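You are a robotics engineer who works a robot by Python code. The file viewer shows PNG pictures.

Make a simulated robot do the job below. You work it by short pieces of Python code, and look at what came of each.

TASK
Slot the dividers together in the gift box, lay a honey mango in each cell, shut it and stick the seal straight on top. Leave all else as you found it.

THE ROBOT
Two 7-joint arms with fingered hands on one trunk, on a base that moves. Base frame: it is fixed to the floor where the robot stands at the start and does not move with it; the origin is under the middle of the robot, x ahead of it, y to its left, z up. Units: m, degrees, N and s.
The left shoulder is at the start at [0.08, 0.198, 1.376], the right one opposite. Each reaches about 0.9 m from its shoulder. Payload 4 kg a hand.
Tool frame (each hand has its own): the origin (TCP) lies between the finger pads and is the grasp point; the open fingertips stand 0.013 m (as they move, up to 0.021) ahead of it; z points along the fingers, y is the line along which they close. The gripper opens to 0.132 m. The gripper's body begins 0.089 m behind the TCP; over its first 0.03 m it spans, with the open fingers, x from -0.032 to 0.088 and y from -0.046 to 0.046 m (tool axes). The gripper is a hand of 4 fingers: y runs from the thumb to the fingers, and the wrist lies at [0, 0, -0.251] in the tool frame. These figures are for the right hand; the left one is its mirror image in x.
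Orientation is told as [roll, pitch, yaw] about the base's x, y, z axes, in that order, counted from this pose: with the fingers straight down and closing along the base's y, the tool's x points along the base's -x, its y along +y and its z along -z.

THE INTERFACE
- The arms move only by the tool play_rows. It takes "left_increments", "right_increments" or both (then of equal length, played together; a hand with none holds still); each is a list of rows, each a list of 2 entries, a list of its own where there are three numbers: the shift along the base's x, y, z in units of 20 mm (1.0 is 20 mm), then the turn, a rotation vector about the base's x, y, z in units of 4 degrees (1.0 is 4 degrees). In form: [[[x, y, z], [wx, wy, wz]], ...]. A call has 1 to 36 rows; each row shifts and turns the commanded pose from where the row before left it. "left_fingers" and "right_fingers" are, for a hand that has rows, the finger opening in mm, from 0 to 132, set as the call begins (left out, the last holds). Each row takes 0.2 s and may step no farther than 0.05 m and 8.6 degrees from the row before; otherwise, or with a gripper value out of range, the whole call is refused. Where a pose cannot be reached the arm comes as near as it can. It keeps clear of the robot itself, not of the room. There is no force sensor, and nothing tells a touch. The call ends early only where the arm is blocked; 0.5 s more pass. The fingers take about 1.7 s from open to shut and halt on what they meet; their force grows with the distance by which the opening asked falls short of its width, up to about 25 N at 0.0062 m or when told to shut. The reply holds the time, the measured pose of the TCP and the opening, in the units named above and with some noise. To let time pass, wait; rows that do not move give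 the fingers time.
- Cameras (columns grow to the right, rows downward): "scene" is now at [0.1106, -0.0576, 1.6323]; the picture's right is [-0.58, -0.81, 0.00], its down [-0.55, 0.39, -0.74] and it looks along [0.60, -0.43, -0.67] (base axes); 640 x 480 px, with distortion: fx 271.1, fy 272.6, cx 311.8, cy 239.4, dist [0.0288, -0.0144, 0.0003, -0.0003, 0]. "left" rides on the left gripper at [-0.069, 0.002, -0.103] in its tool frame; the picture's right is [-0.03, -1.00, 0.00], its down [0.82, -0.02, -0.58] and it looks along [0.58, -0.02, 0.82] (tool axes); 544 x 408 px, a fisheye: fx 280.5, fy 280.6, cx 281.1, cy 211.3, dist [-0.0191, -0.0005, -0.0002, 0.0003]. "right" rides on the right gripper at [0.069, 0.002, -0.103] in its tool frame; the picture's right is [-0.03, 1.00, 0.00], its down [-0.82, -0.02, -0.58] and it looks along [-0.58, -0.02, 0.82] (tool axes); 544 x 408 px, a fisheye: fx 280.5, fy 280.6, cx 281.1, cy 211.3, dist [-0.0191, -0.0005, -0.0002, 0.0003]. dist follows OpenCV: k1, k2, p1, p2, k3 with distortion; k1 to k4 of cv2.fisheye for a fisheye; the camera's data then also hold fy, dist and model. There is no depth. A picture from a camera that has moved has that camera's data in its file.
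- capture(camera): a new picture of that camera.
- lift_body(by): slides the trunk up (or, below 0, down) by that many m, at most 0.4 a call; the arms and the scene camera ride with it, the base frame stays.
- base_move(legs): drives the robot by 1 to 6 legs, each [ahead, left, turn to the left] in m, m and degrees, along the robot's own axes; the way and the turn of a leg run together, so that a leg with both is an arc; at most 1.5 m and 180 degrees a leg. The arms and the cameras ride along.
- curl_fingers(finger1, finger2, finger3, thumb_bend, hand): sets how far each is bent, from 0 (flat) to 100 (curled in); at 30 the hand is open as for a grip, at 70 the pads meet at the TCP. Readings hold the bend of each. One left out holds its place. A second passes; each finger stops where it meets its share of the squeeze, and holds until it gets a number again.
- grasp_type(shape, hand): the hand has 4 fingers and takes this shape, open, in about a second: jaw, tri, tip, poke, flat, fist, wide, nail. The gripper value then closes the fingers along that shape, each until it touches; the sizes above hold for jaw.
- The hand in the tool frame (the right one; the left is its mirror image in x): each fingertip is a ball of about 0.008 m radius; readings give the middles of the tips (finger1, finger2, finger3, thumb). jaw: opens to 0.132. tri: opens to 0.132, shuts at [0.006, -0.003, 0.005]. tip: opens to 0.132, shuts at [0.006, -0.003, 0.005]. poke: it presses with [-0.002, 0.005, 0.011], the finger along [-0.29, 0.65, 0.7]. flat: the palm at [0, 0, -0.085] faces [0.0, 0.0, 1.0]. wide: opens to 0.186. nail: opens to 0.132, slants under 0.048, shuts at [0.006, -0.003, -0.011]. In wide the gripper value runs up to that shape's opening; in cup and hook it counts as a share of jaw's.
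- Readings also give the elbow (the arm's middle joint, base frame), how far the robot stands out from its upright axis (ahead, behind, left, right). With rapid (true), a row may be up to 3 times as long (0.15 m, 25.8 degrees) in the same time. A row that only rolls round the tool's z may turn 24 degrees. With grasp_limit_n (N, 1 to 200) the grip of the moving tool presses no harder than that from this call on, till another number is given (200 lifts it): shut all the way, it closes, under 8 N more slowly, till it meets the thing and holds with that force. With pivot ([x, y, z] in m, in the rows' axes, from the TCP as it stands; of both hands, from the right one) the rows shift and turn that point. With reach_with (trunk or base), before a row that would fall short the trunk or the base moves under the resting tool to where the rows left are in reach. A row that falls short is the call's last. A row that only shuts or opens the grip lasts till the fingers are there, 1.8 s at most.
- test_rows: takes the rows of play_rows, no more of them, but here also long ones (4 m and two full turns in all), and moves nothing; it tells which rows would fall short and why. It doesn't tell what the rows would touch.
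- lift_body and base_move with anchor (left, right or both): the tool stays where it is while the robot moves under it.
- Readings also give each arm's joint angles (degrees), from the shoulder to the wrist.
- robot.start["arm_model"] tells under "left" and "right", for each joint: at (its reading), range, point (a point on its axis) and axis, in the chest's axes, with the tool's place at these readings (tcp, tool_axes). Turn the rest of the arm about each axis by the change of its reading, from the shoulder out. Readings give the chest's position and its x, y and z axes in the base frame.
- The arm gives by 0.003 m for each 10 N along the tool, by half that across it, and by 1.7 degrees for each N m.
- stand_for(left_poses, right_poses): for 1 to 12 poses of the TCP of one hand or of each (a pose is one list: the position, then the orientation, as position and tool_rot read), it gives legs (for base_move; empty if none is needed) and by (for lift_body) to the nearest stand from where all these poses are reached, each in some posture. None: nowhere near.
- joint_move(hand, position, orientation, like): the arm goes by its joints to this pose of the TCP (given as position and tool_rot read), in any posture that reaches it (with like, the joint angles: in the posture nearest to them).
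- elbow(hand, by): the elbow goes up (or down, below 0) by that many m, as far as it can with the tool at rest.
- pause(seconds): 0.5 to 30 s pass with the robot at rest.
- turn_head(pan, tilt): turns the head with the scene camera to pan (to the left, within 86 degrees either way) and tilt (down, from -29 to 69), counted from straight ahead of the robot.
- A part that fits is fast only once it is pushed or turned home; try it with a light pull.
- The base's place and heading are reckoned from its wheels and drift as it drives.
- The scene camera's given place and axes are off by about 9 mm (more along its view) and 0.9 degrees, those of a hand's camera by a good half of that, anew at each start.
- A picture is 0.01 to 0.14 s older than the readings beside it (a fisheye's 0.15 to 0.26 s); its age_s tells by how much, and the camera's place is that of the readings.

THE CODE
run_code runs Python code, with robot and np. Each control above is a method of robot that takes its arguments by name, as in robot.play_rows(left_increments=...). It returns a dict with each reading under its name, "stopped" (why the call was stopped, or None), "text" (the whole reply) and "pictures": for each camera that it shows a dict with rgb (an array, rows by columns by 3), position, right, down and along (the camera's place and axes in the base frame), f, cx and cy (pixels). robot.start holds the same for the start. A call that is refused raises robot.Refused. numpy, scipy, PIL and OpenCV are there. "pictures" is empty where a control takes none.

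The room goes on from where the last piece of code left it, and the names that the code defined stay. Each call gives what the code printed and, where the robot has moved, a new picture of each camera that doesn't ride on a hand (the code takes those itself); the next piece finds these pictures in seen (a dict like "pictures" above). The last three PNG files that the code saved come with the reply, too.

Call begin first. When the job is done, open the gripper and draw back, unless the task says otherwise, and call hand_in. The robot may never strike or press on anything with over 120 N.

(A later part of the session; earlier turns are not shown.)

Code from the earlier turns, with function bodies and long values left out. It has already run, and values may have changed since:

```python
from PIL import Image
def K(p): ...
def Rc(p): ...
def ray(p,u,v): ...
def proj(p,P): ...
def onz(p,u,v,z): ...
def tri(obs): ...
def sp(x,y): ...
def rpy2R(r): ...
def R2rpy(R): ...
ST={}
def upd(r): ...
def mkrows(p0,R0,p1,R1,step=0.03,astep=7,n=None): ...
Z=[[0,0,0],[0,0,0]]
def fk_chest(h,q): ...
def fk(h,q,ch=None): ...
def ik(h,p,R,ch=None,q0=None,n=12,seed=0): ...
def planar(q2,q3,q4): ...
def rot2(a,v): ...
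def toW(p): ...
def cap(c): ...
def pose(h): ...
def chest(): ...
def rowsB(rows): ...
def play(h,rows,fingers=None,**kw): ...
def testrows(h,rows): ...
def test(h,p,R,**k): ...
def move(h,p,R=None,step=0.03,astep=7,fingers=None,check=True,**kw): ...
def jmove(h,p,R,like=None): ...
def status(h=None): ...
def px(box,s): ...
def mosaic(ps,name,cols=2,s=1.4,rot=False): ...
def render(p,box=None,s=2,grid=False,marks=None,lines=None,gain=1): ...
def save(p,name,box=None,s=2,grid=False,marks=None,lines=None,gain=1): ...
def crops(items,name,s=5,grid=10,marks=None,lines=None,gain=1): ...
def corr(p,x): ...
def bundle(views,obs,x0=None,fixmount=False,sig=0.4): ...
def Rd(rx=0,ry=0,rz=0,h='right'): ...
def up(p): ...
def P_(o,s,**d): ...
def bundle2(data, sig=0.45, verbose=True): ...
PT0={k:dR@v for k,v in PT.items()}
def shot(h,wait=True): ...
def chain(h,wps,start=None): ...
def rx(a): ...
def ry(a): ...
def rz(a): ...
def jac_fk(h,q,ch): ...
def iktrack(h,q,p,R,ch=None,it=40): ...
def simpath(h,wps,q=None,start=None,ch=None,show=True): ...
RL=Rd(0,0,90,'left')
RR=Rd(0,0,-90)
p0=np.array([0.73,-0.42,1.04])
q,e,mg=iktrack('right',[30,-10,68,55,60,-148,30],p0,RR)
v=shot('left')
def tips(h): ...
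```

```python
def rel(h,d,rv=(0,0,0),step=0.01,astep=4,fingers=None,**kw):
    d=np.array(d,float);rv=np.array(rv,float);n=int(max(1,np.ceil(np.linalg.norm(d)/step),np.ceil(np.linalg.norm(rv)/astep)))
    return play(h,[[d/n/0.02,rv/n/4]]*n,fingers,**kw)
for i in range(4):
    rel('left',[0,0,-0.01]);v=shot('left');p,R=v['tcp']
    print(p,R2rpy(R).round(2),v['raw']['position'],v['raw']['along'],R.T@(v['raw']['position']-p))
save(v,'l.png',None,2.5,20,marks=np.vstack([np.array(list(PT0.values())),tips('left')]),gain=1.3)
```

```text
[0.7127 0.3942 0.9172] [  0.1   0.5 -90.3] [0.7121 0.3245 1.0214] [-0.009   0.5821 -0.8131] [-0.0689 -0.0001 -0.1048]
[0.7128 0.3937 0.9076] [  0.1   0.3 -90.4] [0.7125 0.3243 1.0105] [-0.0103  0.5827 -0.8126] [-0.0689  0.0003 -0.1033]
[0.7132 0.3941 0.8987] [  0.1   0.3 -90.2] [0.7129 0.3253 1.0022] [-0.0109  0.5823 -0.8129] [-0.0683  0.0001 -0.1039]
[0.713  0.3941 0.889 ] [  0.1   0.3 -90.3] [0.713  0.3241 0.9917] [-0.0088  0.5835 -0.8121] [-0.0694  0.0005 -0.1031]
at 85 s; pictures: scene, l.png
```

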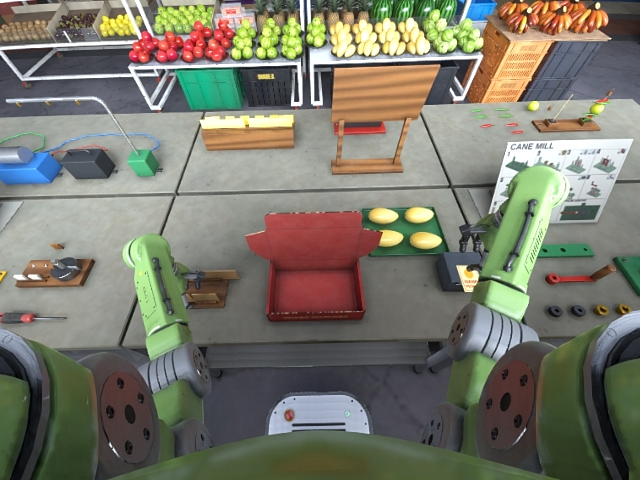

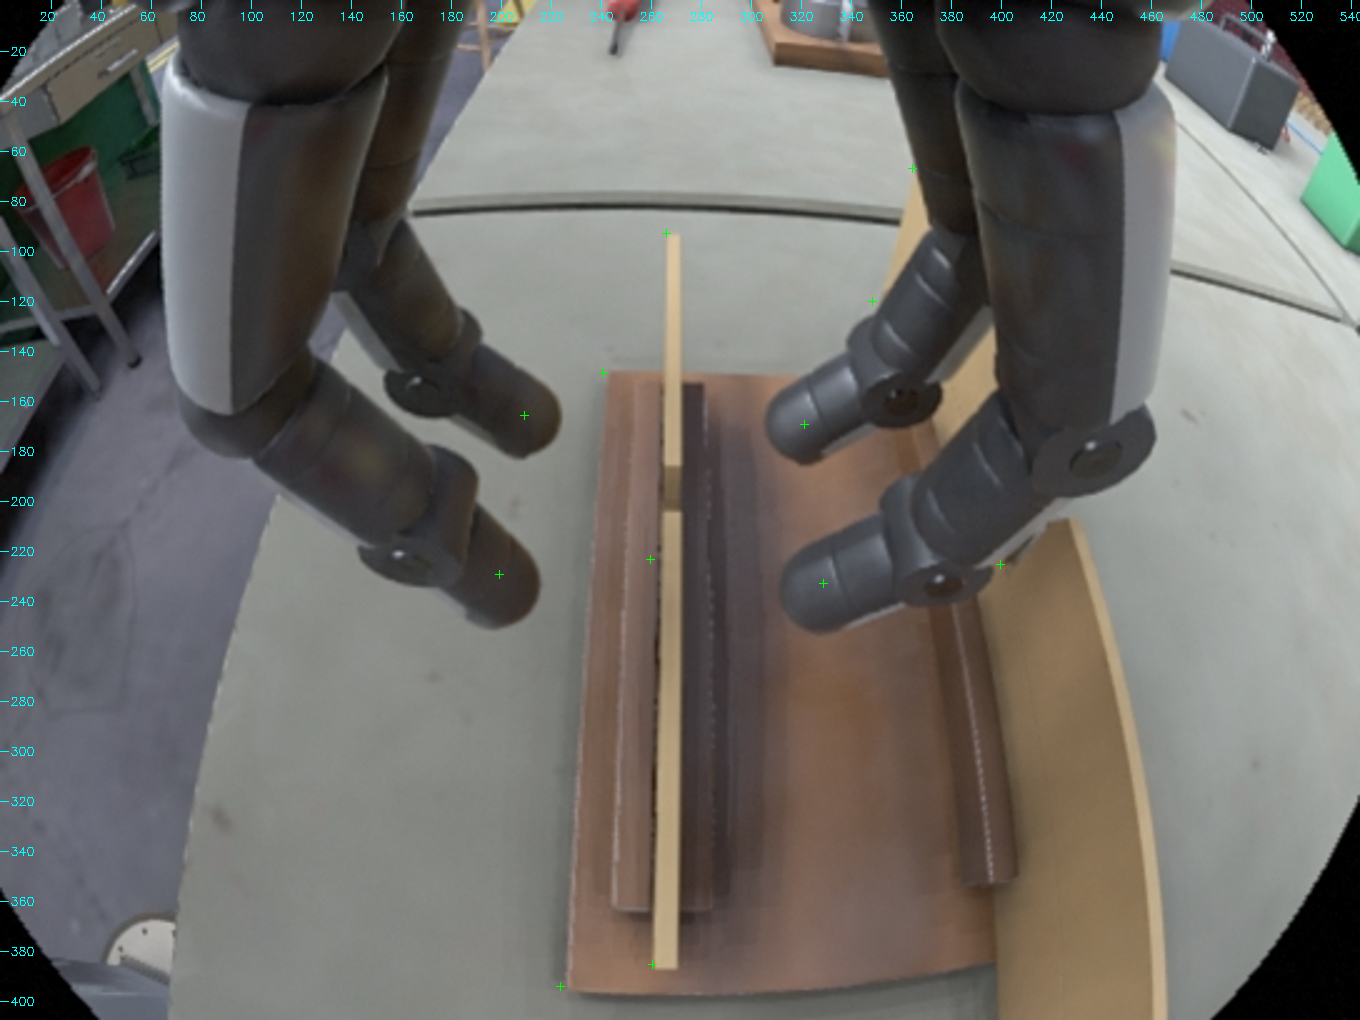

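```python
play('left',[Z],fingers=20)
rel('left',[0.0013,0,-0.0125])
play('left',[Z],fingers=0,grasp_limit_n=15)
play('left',[Z,Z])
status('left');print(ST['left_fingertips'])
v0=shot('left')
rel('left',[0,0,0.04],step=0.006);rel('left',[0,0,0.06],step=0.015)
v=shot('left');status('left');print(ST['left_fingertips'])
crops([(v0,(130,60,420,408)),(v,(130,60,420,408))],'l.png',s=2.2,grid=20,gain=1.3)
```

```text
left [0.7144 0.3935 0.8748] [  0.2   0.2 -90.2] w 0.0002 q [28.0, -12.7, 53.5, 50.9, 36.0, -111.3, 8.0] t 89.0
[[-0.0181, 0.0077, 0.0056], [0.0184, 0.0074, 0.0054], [0.0178, -0.0054, 0.0044], [-0.0186, -0.0044, 0.0049]]
left [0.7136 0.3946 0.9764] [  0.2   0.5 -90.3] w 0.0002 q [28.1, -19.1, 71.3, 51.9, 47.0, -130.3, 18.9] t 92.6
[[-0.0181, 0.0077, 0.0056], [0.0184, 0.0074, 0.0054], [0.0178, -0.0054, 0.0044], [-0.0186, -0.0044, 0.0049]]
at 93 s; pictures: scene, l.png
```

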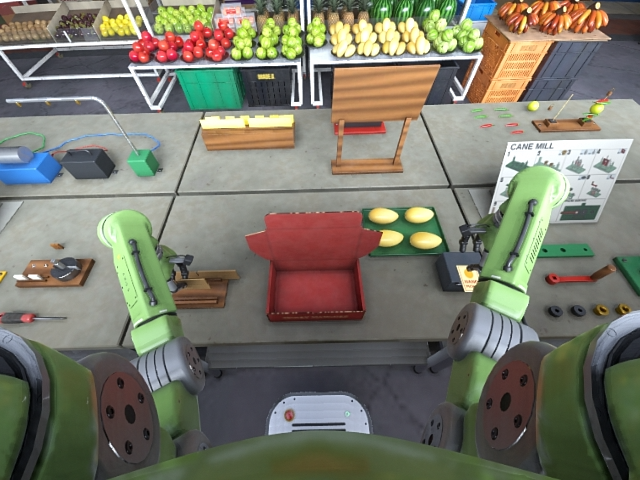

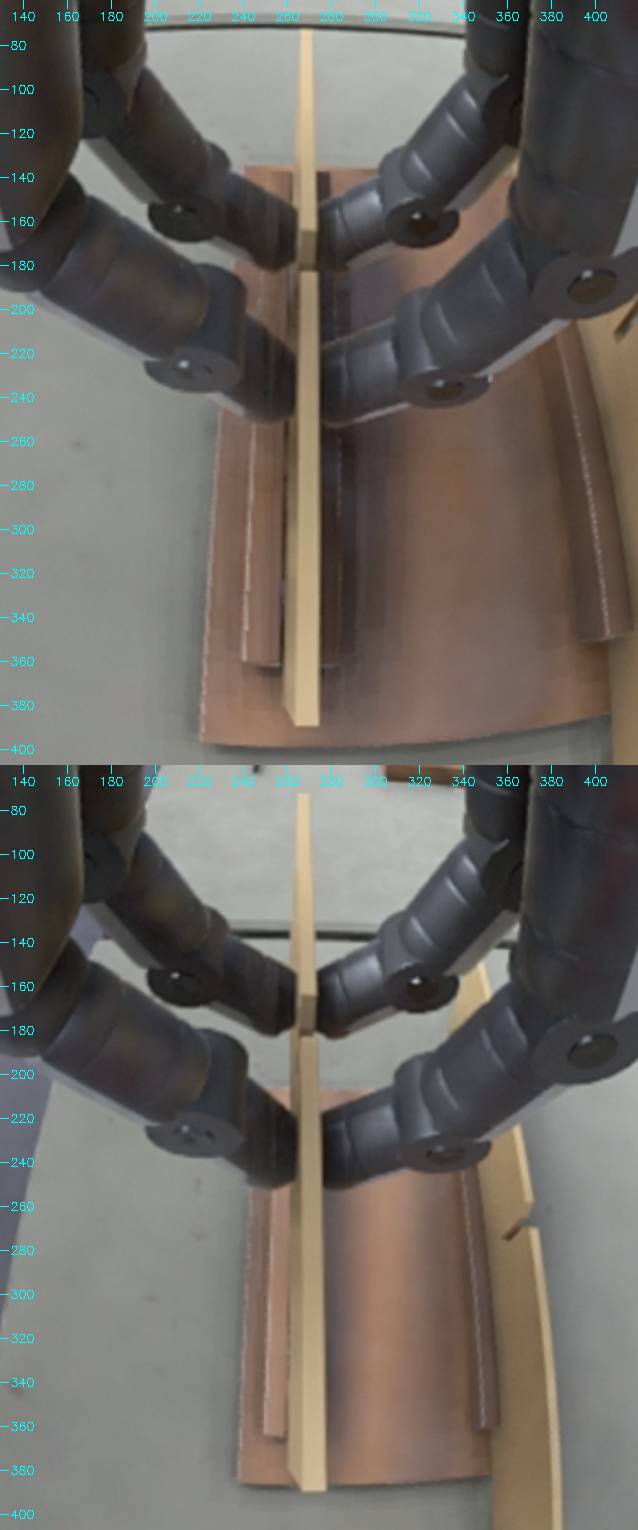

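```python
def path(h,wps,step=0.03,astep=6,fingers=None,check=True,**kw):
    p0,R0=pose(h);rows=[]
    if check:
        t=testrows(h,chain(h,wps))
        if 'every row is in reach' not in t: raise RuntimeError(t)
    for p,R in wps:
        rows+=mkrows(p0,R0,p,R,step,astep);p0,R0=np.array(p,float),R
    return play(h,rows,fingers,**kw)
path('left',[([.69,0.25,1.0],rx(-35)@RL),([.68,0.02,1.04],rx(-90)@RL)])
path('right',[([.69,-0.30,1.02],rx(30)@RR),([.68,-0.11,1.04],rx(90)@RR)],fingers=40)
status()
v=shot('left');w=shot('right')
save(v,'l.png',None,2,20,gain=1.3);save(w,'r.png',None,2,20,gain=1.3)
```

```text
left [0.6811 0.0181 1.0396] [-92.4 -89.7   2.4] w 0.0002 q [11.8, -31.4, 80.7, 19.0, 130.0, -125.8, 22.4] t 100.9
right [ 0.6796 -0.1103  1.0418] [ -25.9   89.5 -116.1] w 0.0398 q [27.2, -21.6, 79.2, 9.6, 142.6, -153.0, 39.1] t 100.9
at 102 s; pictures: scene, l.png, r.png
```

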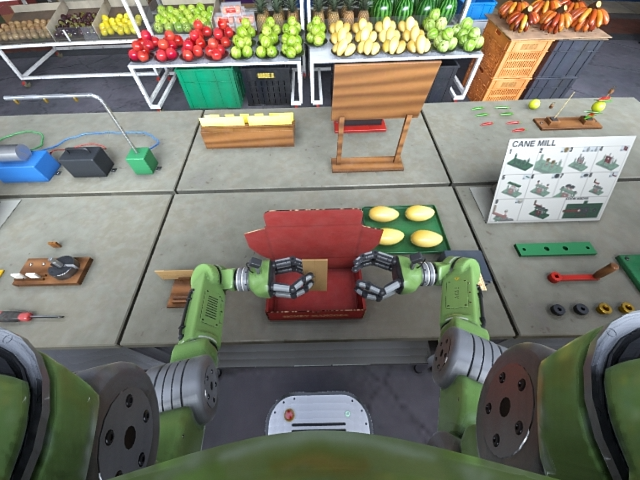

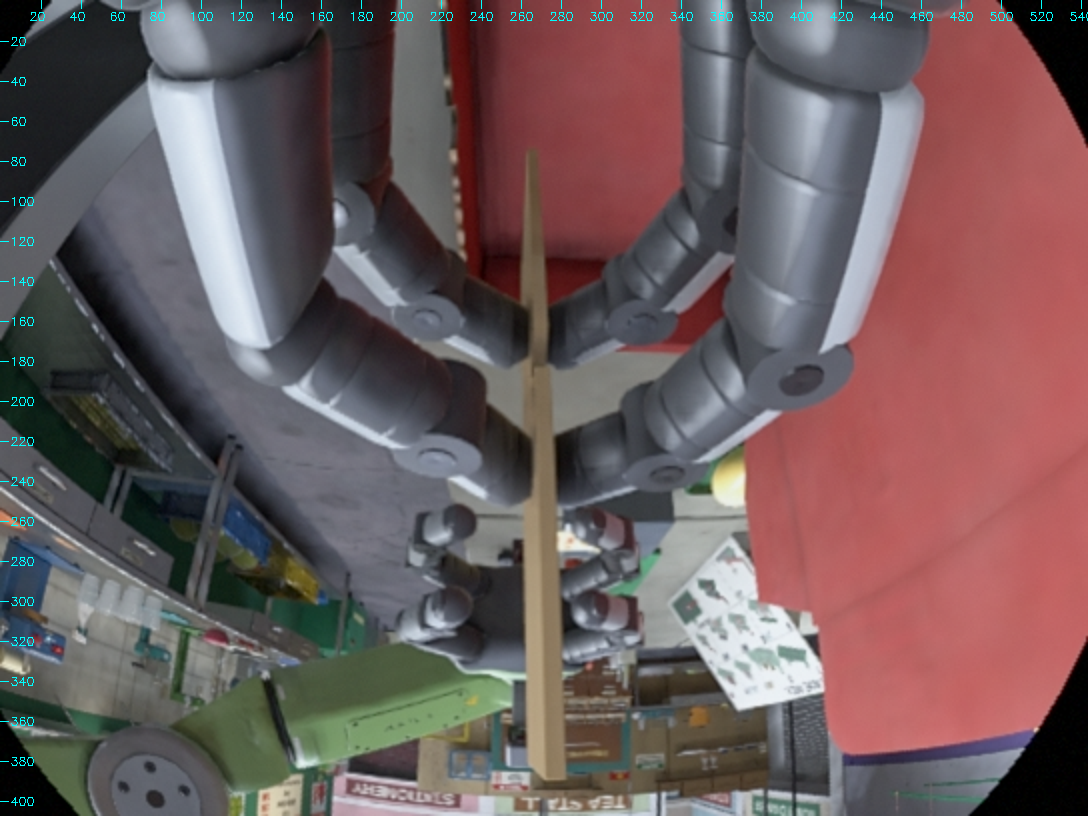

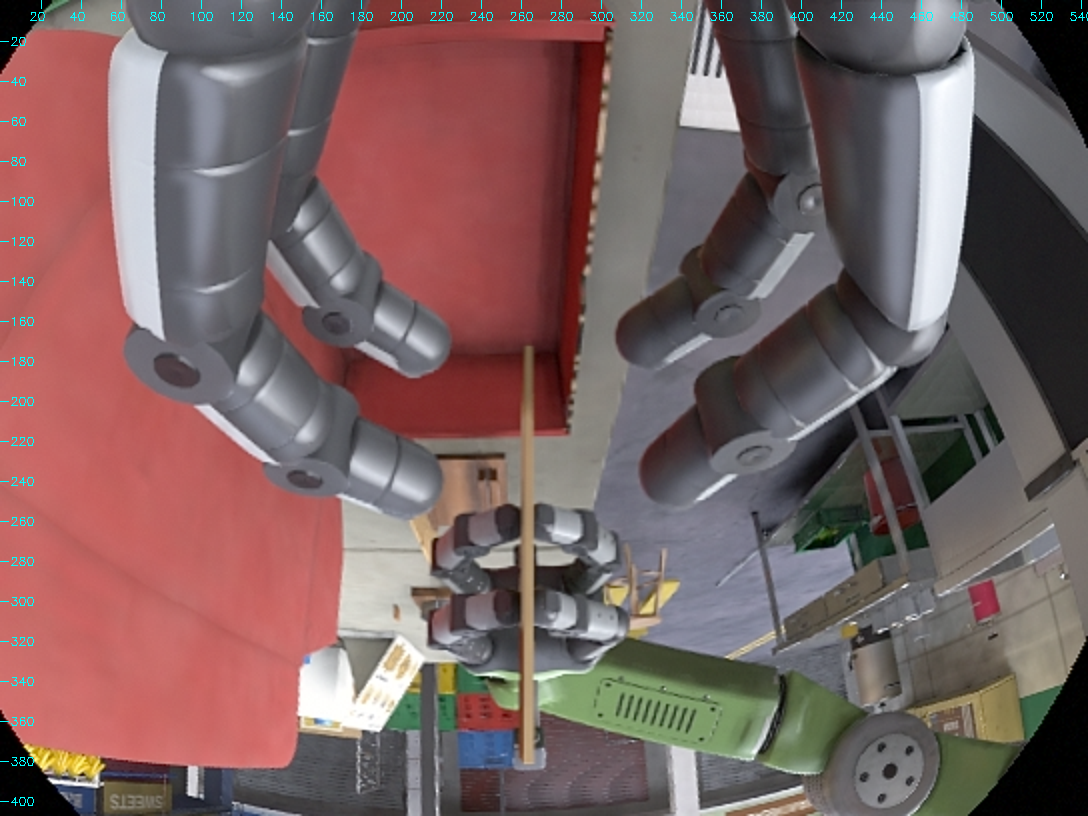

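```python
def onplane(p,u,v,axis,val):
    o,d=ray(p,u,v);return o+d*(val-o[axis])/d[axis]
for y in(-0.026,-0.03,-0.034):
    a=onplane(w,264,172.5,1,y);b=onplane(w,263.8,381.7,1,y);print(y,a,b,np.linalg.norm(a-b),(a+b)/2)
print(tips('left'),tips('right'))
rel('right',[0,0.06,0],step=0.015)
w2=shot('right');status('right')
save(w2,'r.png',(150,60,400,408),3,20,gain=1.3,marks=np.vstack([tips('left'),tips('right')]))
```

```text
-0.026 [ 0.6783 -0.026   0.9615] [ 0.6849 -0.026   1.1221] 0.1606886030883453 [ 0.6816 -0.026   1.0418]
-0.03 [ 0.6785 -0.03    0.965 ] [ 0.6849 -0.03    1.1219] 0.15708414063115447 [ 0.6817 -0.03    1.0435]
-0.034 [ 0.6787 -0.034   0.9684] [ 0.685  -0.034   1.1218] 0.15347967817396396 [ 0.6818 -0.034   1.0451]
[[0.6897 0.0132 1.0578]
 [0.6884 0.0127 1.0212]
 [0.6748 0.0141 1.0216]
 [0.6772 0.014  1.0589]] [[ 0.7083 -0.1048  1.0591]
 [ 0.7078 -0.1055  1.0242]
 [ 0.6517 -0.1054  1.0236]
 [ 0.6523 -0.1051  1.0603]]
right [ 0.6795 -0.0478  1.0405] [ -77.1   89.6 -167.2] w 0.0398 q [17.9, -28.4, 78.4, 18.5, 134.1, -135.8, 28.7] t 103.3
at 104 s; pictures: scene, r.png
```

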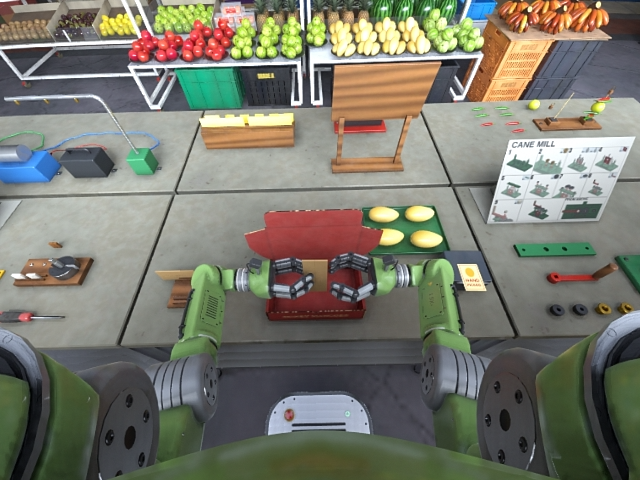

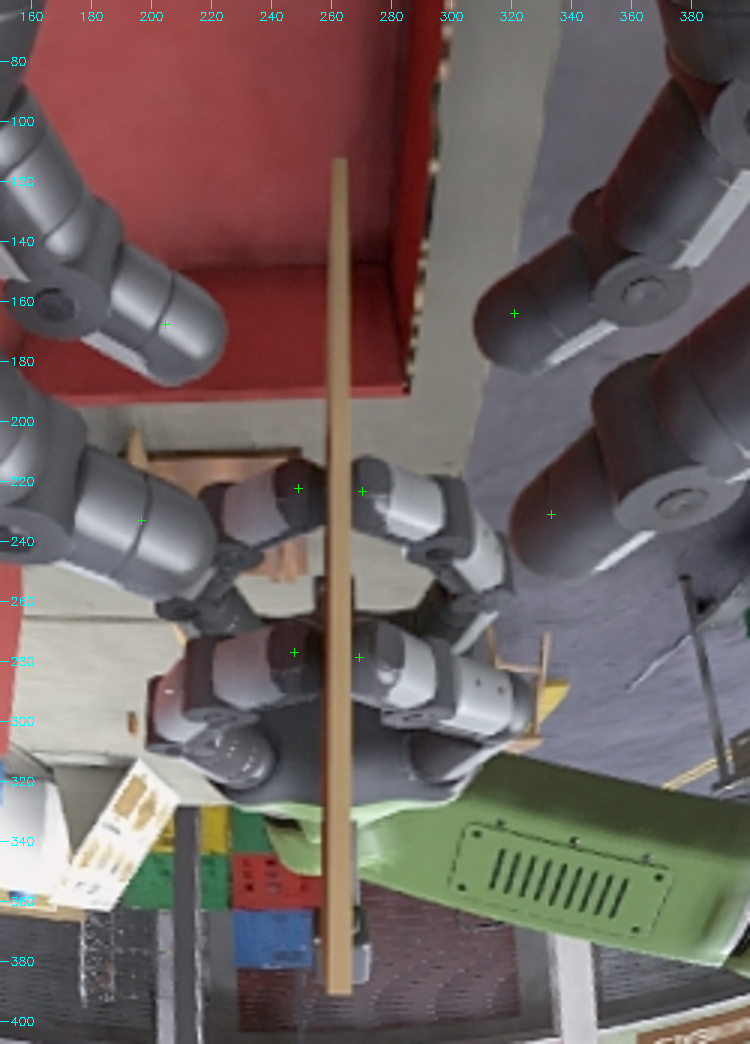

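```python
f=px((150,60),3)
A,ea=tri([(w,264,172.5),(w2,*f(340,158))]);B,eb=tri([(w,263.8,381.7),(w2,*f(338,994))])
print(A,ea,B,eb,np.linalg.norm(A-B),(A+B)/2)
for y in(-0.026,-0.028,-0.03):
    a=onplane(w2,*f(340,158),1,y);b=onplane(w2,*f(338,994),1,y);print(y,a,b,np.linalg.norm(a-b),(a+b)/2)
rel('right',[0.002,0.031,0.0],rv=[0,2,0],step=0.008,fingers=24)
w3=shot('right');status('right')
save(w3,'r.png',(150,40,400,408),3,20,gain=1.3,marks=np.vstack([tips('left'),tips('right')]))
```

```text
[ 0.678  -0.0312  0.9661] [0.0005 0.0005] [0.6843 0.0054 1.1234] [0.0006 0.0006] 0.1616733829193012 [ 0.6812 -0.0129  1.0447]
-0.026 [ 0.6772 -0.026   0.9592] [ 0.6837 -0.026   1.1209] 0.16178892514699977 [ 0.6805 -0.026   1.04  ]
-0.028 [ 0.6773 -0.028   0.9618] [ 0.6837 -0.028   1.1207] 0.15900156445439656 [ 0.6805 -0.028   1.0413]
-0.03 [ 0.6774 -0.03    0.9645] [ 0.6837 -0.03    1.1205] 0.15621420376179324 [ 0.6806 -0.03    1.0425]
right [ 0.6814 -0.0191  1.0401] [ -88.7   88.  -178.4] w 0.0238 q [13.1, -29.1, 77.8, 19.1, 130.7, -128.3, 25.2] t 105.0
at 105 s; pictures: scene, r.png
```

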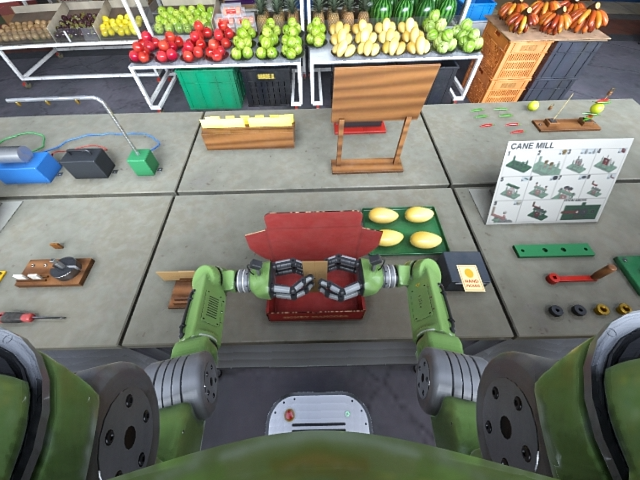

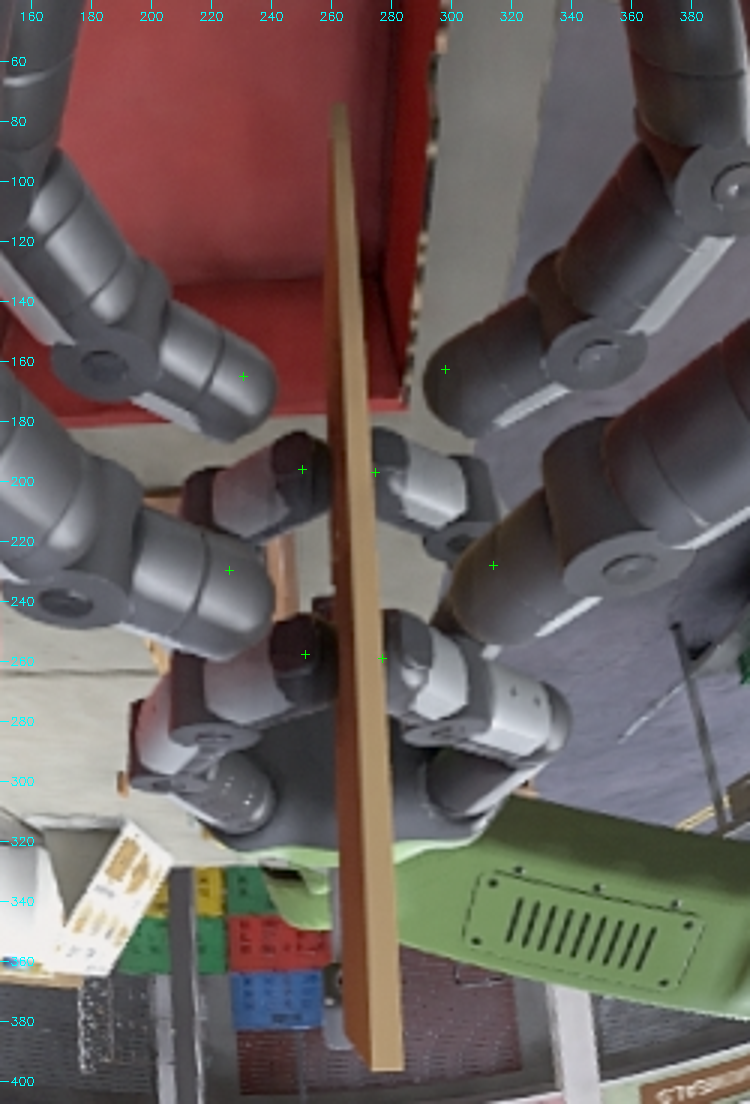

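```python
play('right',[Z],fingers=0,grasp_limit_n=20);play('right',[Z,Z])
print(ST['right_fingertips'],ST['right_gripper_width'])
play('left',[Z],fingers=30);play('left',[Z])
rel('left',[0,0.09,0],step=0.02)
w=shot('right');v=shot('left');status()
print(ST['right_fingertips'])
save(w,'r.png',(150,40,400,408),3,20,gain=1.3);save(v,'l.png',(150,40,400,408),3,20,gain=1.3)
```

```text
[[0.0188, 0.0072, 0.0047], [-0.0186, 0.0059, 0.0029], [-0.0183, -0.0053, 0.0041], [0.0182, -0.0058, 0.0044]] 0.0004
left [0.6809 0.1098 1.04  ] [141.8 -89.8 128.4] w 0.0285 q [26.1, -22.6, 78.0, 11.9, 141.8, -150.5, 37.2] t 110.8
right [ 0.6819 -0.0189  1.041 ] [ -87.5   88.  -177.4] w 0.0004 q [13.1, -30.6, 80.7, 18.6, 130.9, -128.3, 25.9] t 110.8
[[0.0188, 0.0072, 0.0047], [-0.0186, 0.0059, 0.0029], [-0.0183, -0.0053, 0.0041], [0.0182, -0.0058, 0.0044]]
at 112 s; pictures: scene, r.png, l.png
```

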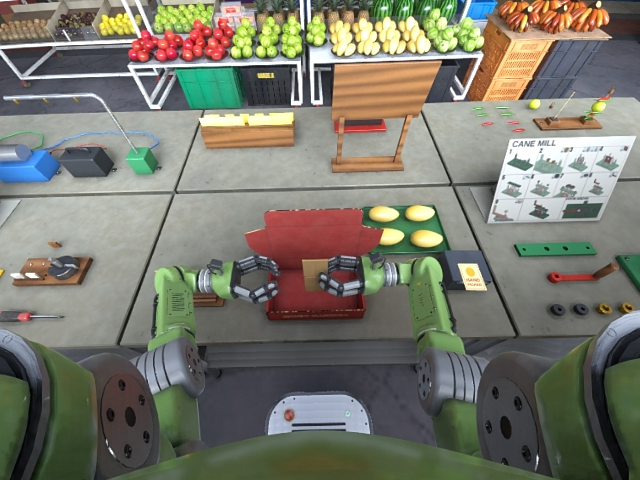

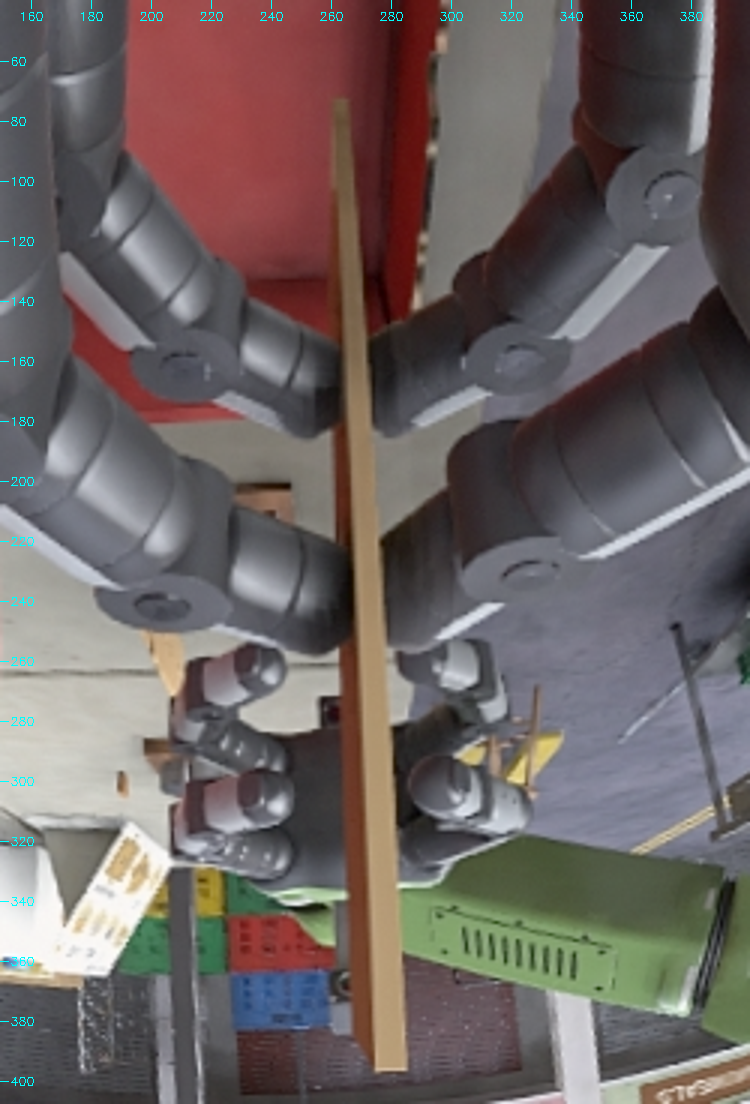

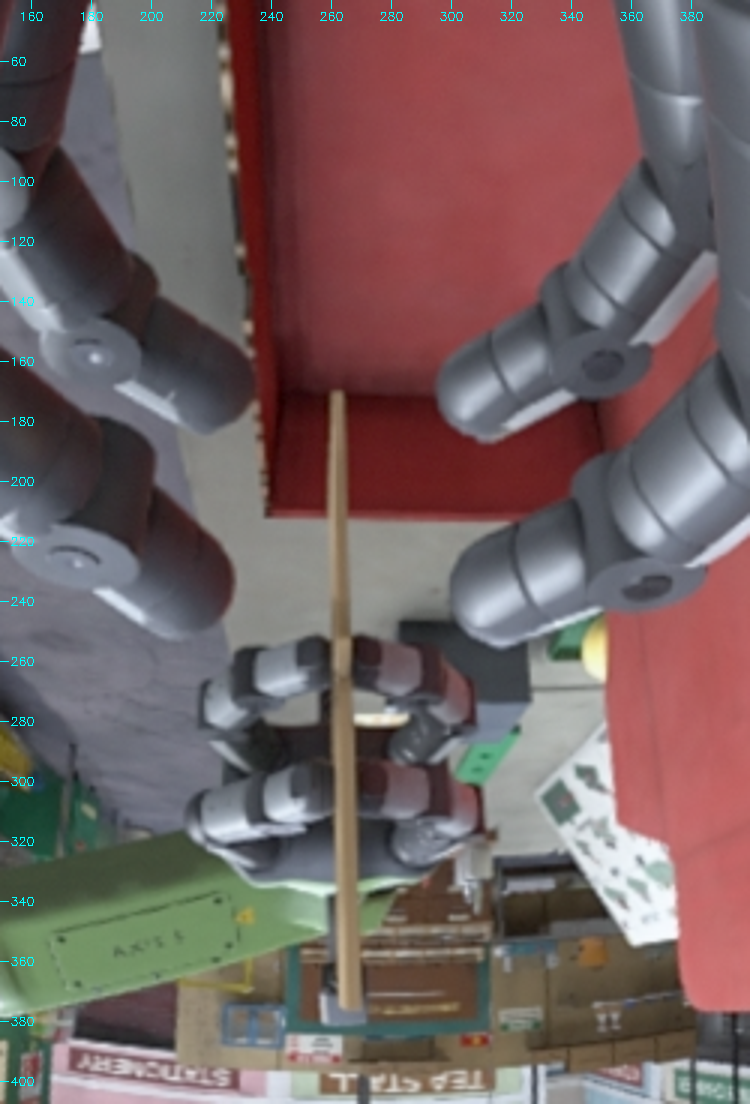

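```python
path('right',[([.69,-0.20,1.02],rx(40)@RR),([.69,-0.24,1.02],RR),([.70,-0.24,1.02],Rd())])
path('left',[([.69,0.27,1.02],rx(-35)@RL),([.72,0.40,1.0],rx(-10)@RL)])
status()
RL2=rx(-15)@Rd(0,0,-90,'left')
wps=[([.73,0.42,1.0],Rd(0,0,0,'left')),([.76,0.46,0.96],RL2),([.794,0.487,0.92],RL2),([.794,0.487,0.876],RL2),([.794,0.487,0.96],RL2),([.73,0.25,0.99],RL2),([.7345,0.095,0.98],RL2),([.7345,0.095,0.873],RL2)]
print(testrows('left',chain('left',wps)))
simpath('left',wps)
c,C=chest();simpath('left',wps,ch=(c-[0,0,0.08],C))
```

```text
STOPPED: stopped in row 16 (right hand): the arm was blocked (arm near the robot's body); the commanded pose is now the measured one
left [0.7216 0.4006 1.0005] [ -0.2 -10.  -90. ] w 0.0285 q [33.5, -11.1, 75.8, 40.7, 65.6, -143.6, 26.1] t 119.4
right [ 0.6889 -0.2284  1.0196] [ -0.2   9.8 -90.5] w 0.0004 q [13.2, -40.6, 92.3, 57.2, 67.2, -143.8, 47.4] t 119.4
left hand would fall short: row 10 (row 10: joint 7 at its end (1 is at the shoulder); short by 0.034 m and 0.0 degrees; another posture of the arm reaches the last pose; with reach_with the robot looks for a place from which the rows are in reach)
   [0.73 0.42 1.  ] [  30.   -7.   62.   56.   58. -145.  -62.] err 0.0000 marg 17
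   [0.76 0.46 0.96] [  38.   20.   33.   49.   69. -143. -158.] err 0.0000 marg 14
   [0.794 0.487 0.92 ] [  38.   41.    5.   46.   56. -126. -172.] err 0.0015 marg 0
   [0.794 0.487 0.876] [  38.   49.   -8.   42.   49. -113. -172.] err 0.0514 marg 0
   [0.794 0.487 0.96 ] [  38.   42.    3.   55.   66. -140. -161.] err 0.0000 marg 11
   [0.73 0.25 0.99] [  16.  -19.   67.   62.   77. -150. -129.] err 0.0000 marg 9
   [0.7345 0.095  0.98  ] [  -7.  -20.   64.   66.   67. -137. -117.] err 0.0000 marg 21
   [0.7345 0.095  0.873 ] [  -7.  -13.   43.   66.   54. -116. -133.] err 0.0000 marg 39
   [0.73 0.42 1.  ] [  30.  -10.   85.   40.   66. -155.  -54.] err 0.0000 marg 4
   [0.76 0.46 0.96] [  38.   15.   61.   30.   76. -151. -151.] err 0.0000 marg 11
   [0.794 0.487 0.92 ] [  38.   32.   33.   36.   67. -141. -160.] err 0.0000 marg 12
   [0.794 0.487 0.876] [  38.   36.   17.   44.   62. -134. -166.] err 0.0000 marg 6
   [0.794 0.487 0.96 ] [  38.   32.   36.   37.   77. -152. -150.] err 0.0000 marg 12
   [0.73 0.25 0.99] [  16.  -25.   93.   45.   85. -158. -120.] err 0.0000 marg 2
   [0.7345 0.095  0.98  ] [  -7.  -24.   83.   57.   79. -151. -104.] err 0.0000 marg 6
   [0.7345 0.095  0.873 ] [  -7.  -18.   58.   68.   64. -132. -121.] err 0.0000 marg 32
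at 119 s; pictures: scene
```

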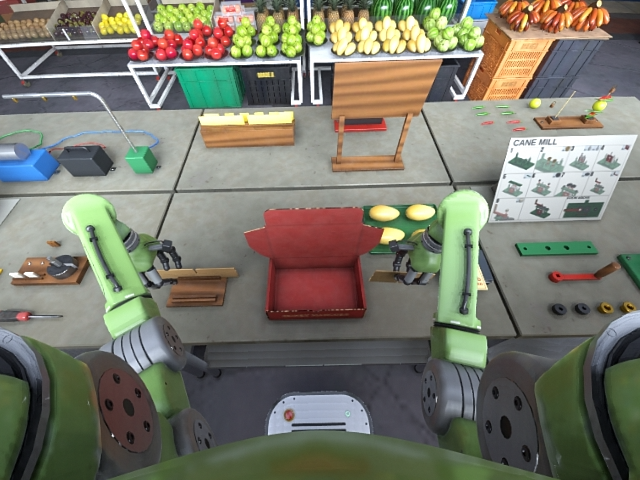

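```python
path('right',[([.72,-0.32,1.02],Rd(0,0,-60)),([.72,-0.33,1.02],Rd())])
print(chest()[0],ST['trunk travel left (down, up)'])
upd(robot.lift_body(by=-0.06));print(chest()[0],ST['trunk travel left (down, up)']);status()
RL2=rx(-20)@Rd(0,0,-90,'left')
wps=[([.73,0.42,0.96],Rd(0,0,0,'left')),([.76,0.46,0.96],RL2),([.794,0.485,0.92],RL2),([.794,0.485,0.876],RL2),([.794,0.485,0.96],RL2)]
print(testrows('left',chain('left',wps)))
simpath('left',wps)
```

```text
[0.275  0.0058 1.4195] [-0.824, 0.016]
[0.2749 0.0043 1.3625] [-0.769, 0.071]
left [0.72   0.4015 0.9415] [ -0.2 -10.  -90. ] w 0.0285 q [33.6, -10.6, 72.5, 42.4, 63.8, -141.3, 24.0] t 125.1
right [ 0.7182 -0.3306  0.9607] [ 0.3  0.5 -0.2] w 0.0007 q [20.7, -19.6, 71.2, 61.3, 61.5, -149.3, -49.3] t 125.1
every row is in reach
   [0.73 0.42 0.96] [  30.   -7.   63.   55.   58. -146.  -62.] err 0.0000 marg 17
   [0.76 0.46 0.96] [  40.   20.   47.   34.   78. -150. -153.] err 0.0000 marg 14
   [0.794 0.485 0.92 ] [  40.   40.   15.   39.   67. -136. -166.] err 0.0000 marg 6
   [0.794 0.485 0.876] [  40.   49.   -3.   43.   60. -126. -172.] err 0.0126 marg 0
   [0.794 0.485 0.96 ] [  40.   41.   13.   47.   80. -152. -151.] err 0.0000 marg 12
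at 125 s; pictures: scene
```

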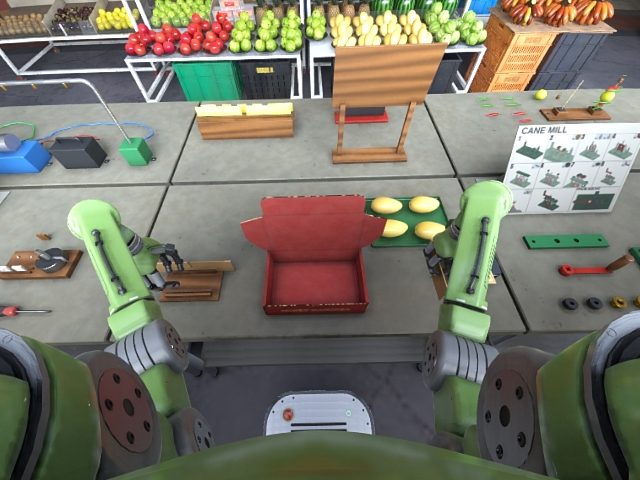

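```python
rel('right',[0.01,0,0.02]);rel('left',[0,0,0.03])
upd(robot.lift_body(by=-0.03));print(chest()[0])
RL2=rx(-18)@Rd(0,0,-90,'left')
path('left',[([.73,0.42,0.955],Rd(0,0,0,'left')),([.76,0.46,0.95],RL2),([.7935,0.485,0.91],RL2)],fingers=30)
v=shot('left');status('left');print(chest()[0])
print(test('left',[.794,0.485,0.876],RL2))
save(v,'l.png',None,2.5,20,marks=np.vstack([np.array(list(PT0.values())),tips('left')]),gain=1.3)
```

```text
[0.2744 0.0049 1.3384]
left [0.7944 0.4854 0.9096] [ 0.3 18.2 89.9] w 0.0285 q [39.5, 35.9, 23.7, 37.0, 67.2, -138.2, -163.7] t 135.5
[0.2743 0.0055 1.3391]
every row is in reach
at 136 s; pictures: scene, l.png
```

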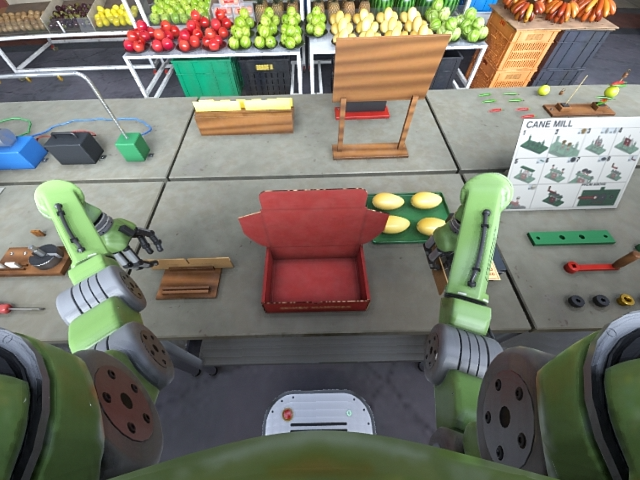

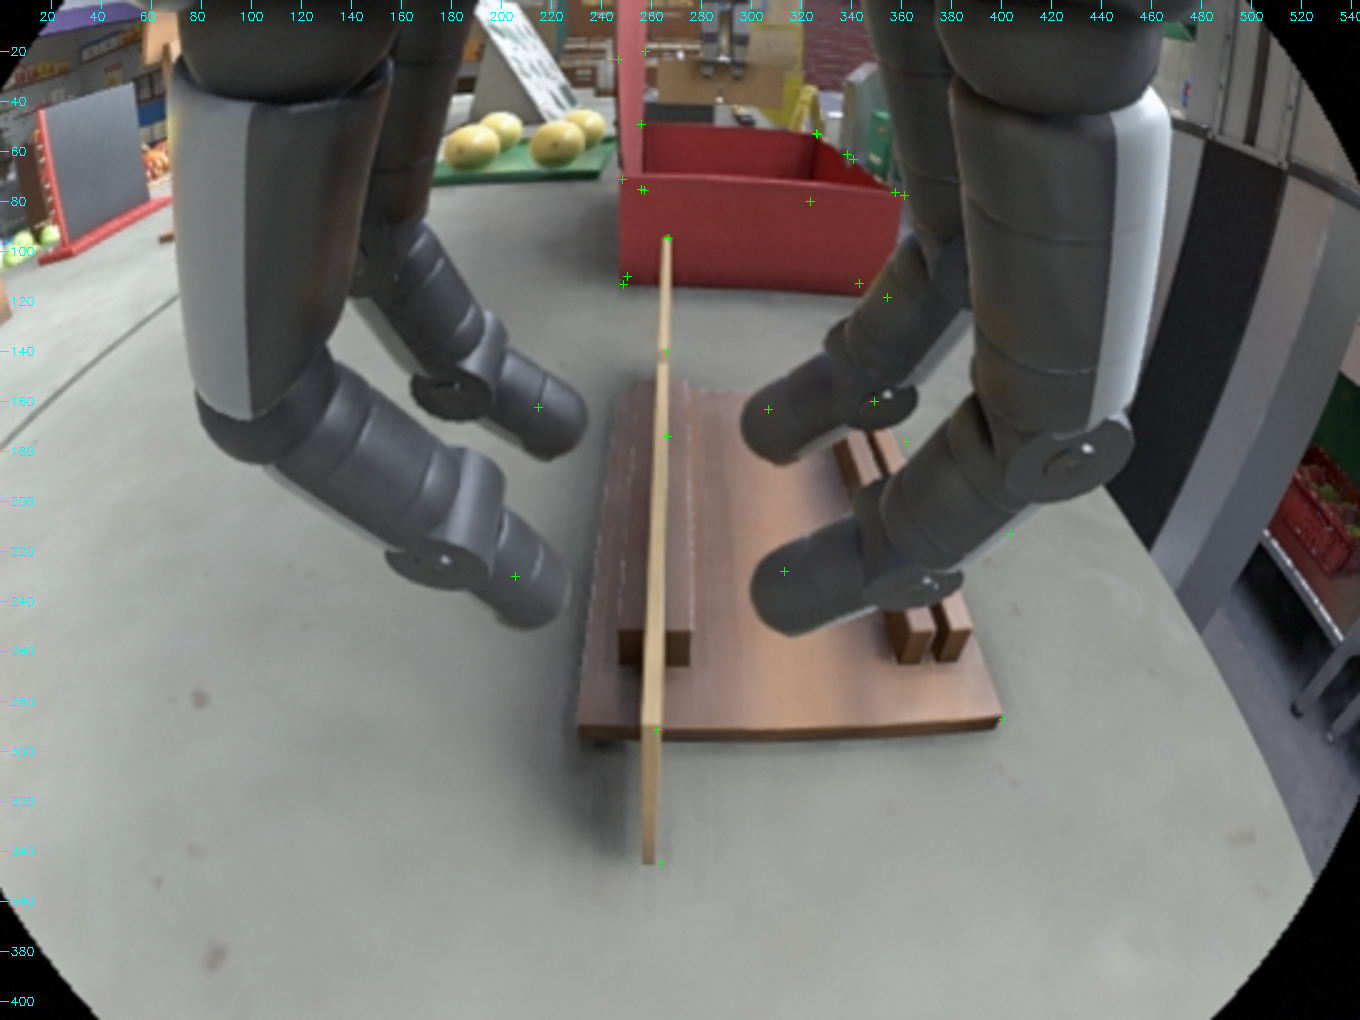

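```python
rel('left',[0.0013,0,-0.033],step=0.008,fingers=22)
v0=shot('left');status('left')
play('left',[Z],fingers=0,grasp_limit_n=20);play('left',[Z,Z])
print(ST['left_fingertips'])
v1=shot('left')
rel('left',[0,0,0.03],step=0.006);rel('left',[-0.02,-0.01,0.05],step=0.015)
v=shot('left');status('left');print(ST['left_fingertips'])
def hcat(ims,name): 
    h=max(i.shape[0] for i in ims);Image.fromarray(np.hstack([np.pad(i,((0,h-i.shape[0]),(0,0),(0,0))) for i in ims])).save(name)
hcat([render(a,(180,40,350,360),3,20,gain=1.3) for a in(v0,v1,v)],'l.png')
```

```text
left [0.7969 0.4862 0.8758] [ 0.3 18.2 90.1] w 0.0215 q [39.4, 39.2, 15.8, 36.8, 61.0, -129.7, -170.6] t 137.5
[[-0.0181, 0.0051, 0.005], [0.018, 0.0068, 0.0033], [0.0185, -0.0066, 0.0053], [-0.0187, -0.0066, 0.0045]]
left [0.7754 0.4769 0.958 ] [ 0.1 18.  90.1] w 0.0003 q [40.0, 26.1, 43.0, 34.1, 78.5, -152.0, -151.5] t 143.8
[[-0.0181, 0.0051, 0.005], [0.018, 0.0068, 0.0033], [0.0176, -0.0054, 0.0038], [-0.0187, -0.0066, 0.0045]]
at 144 s; pictures: scene, l.png
```

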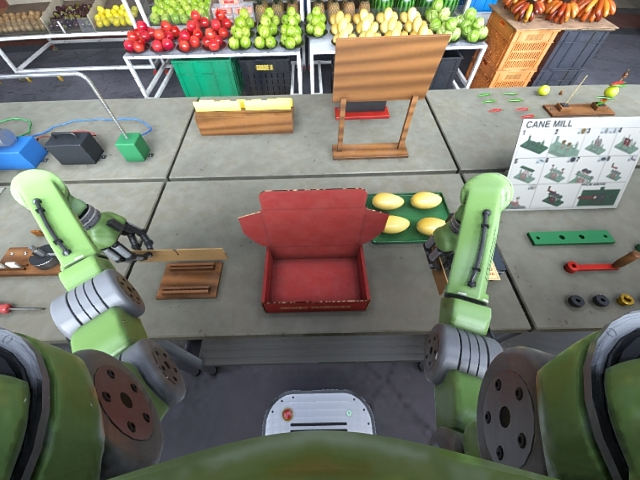

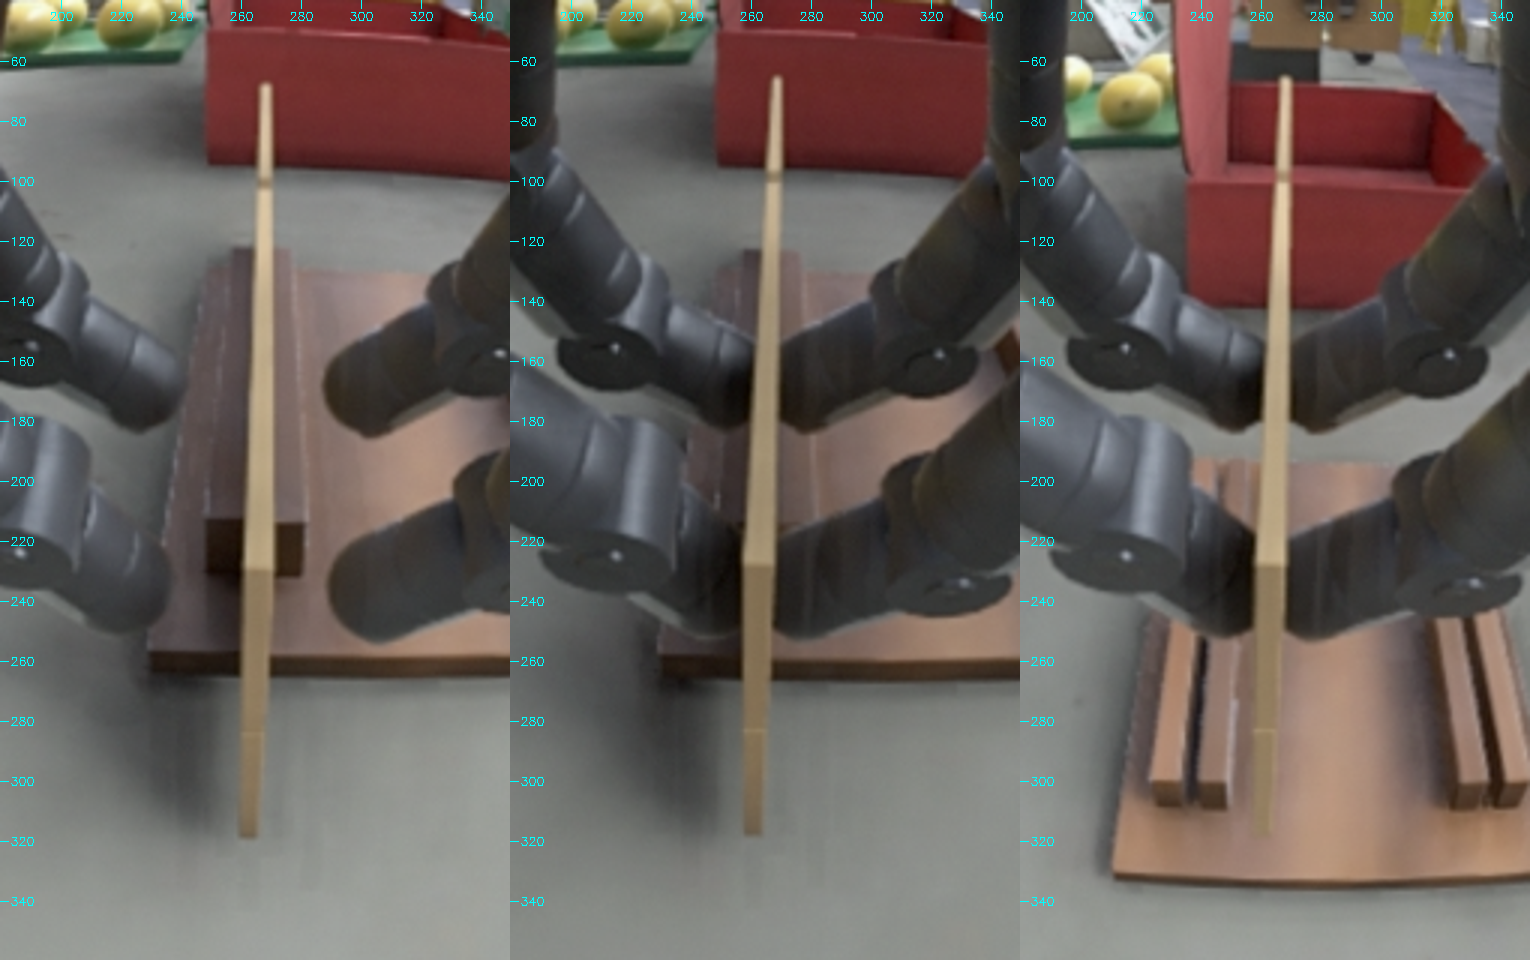

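```python
path('left',[([.735,0.44,0.95],RL2)])
rel('right',[0,0,-0.01])
upd(robot.lift_body(by=0.09));print(chest()[0]);status()
path('left',[([.735,0.36,0.975],RL2),([.735,0.094,0.965],RL2)],step=0.025)
path('right',[([.70,-0.22,1.0],Rd(0,0,45))])
status()
v=shot('left');w=shot('right');s=shot('scene')
M=np.array([PT0[k] for k in['tFL','tFR','tBL','tBR','iBL','iBR','itFL','itFR','nL','nR','bFL','bFR','bBR']])
save(v,'l.png',None,2.5,20,marks=M,gain=1.3);save(w,'r.png',None,2.5,20,marks=M,gain=1.3)
```

```text
[0.2752 0.0049 1.4238]
left [0.7345 0.4397 1.0381] [ 0.2 18.  90.1] w 0.0003 q [39.8, 6.7, 63.6, 34.8, 83.2, -157.0, -146.3] t 148.2
right [ 0.7291 -0.3307  1.0291] [0.1 0.2 0.1] w 0.0007 q [20.1, -18.5, 73.4, 57.7, 60.5, -148.3, -49.9] t 148.2
left [0.7373 0.0958 0.9667] [ 0.  18.  89.9] w 0.0005 q [-4.2, -21.0, 63.0, 62.1, 63.9, -127.7, -126.1] t 154.4
right [ 0.6996 -0.2197  1.0011] [ 0.   0.  44.7] w 0.0006 q [4.2, -28.7, 67.2, 74.5, 60.5, -148.5, -78.6] t 154.4
at 156 s; pictures: scene, l.png, r.png
```

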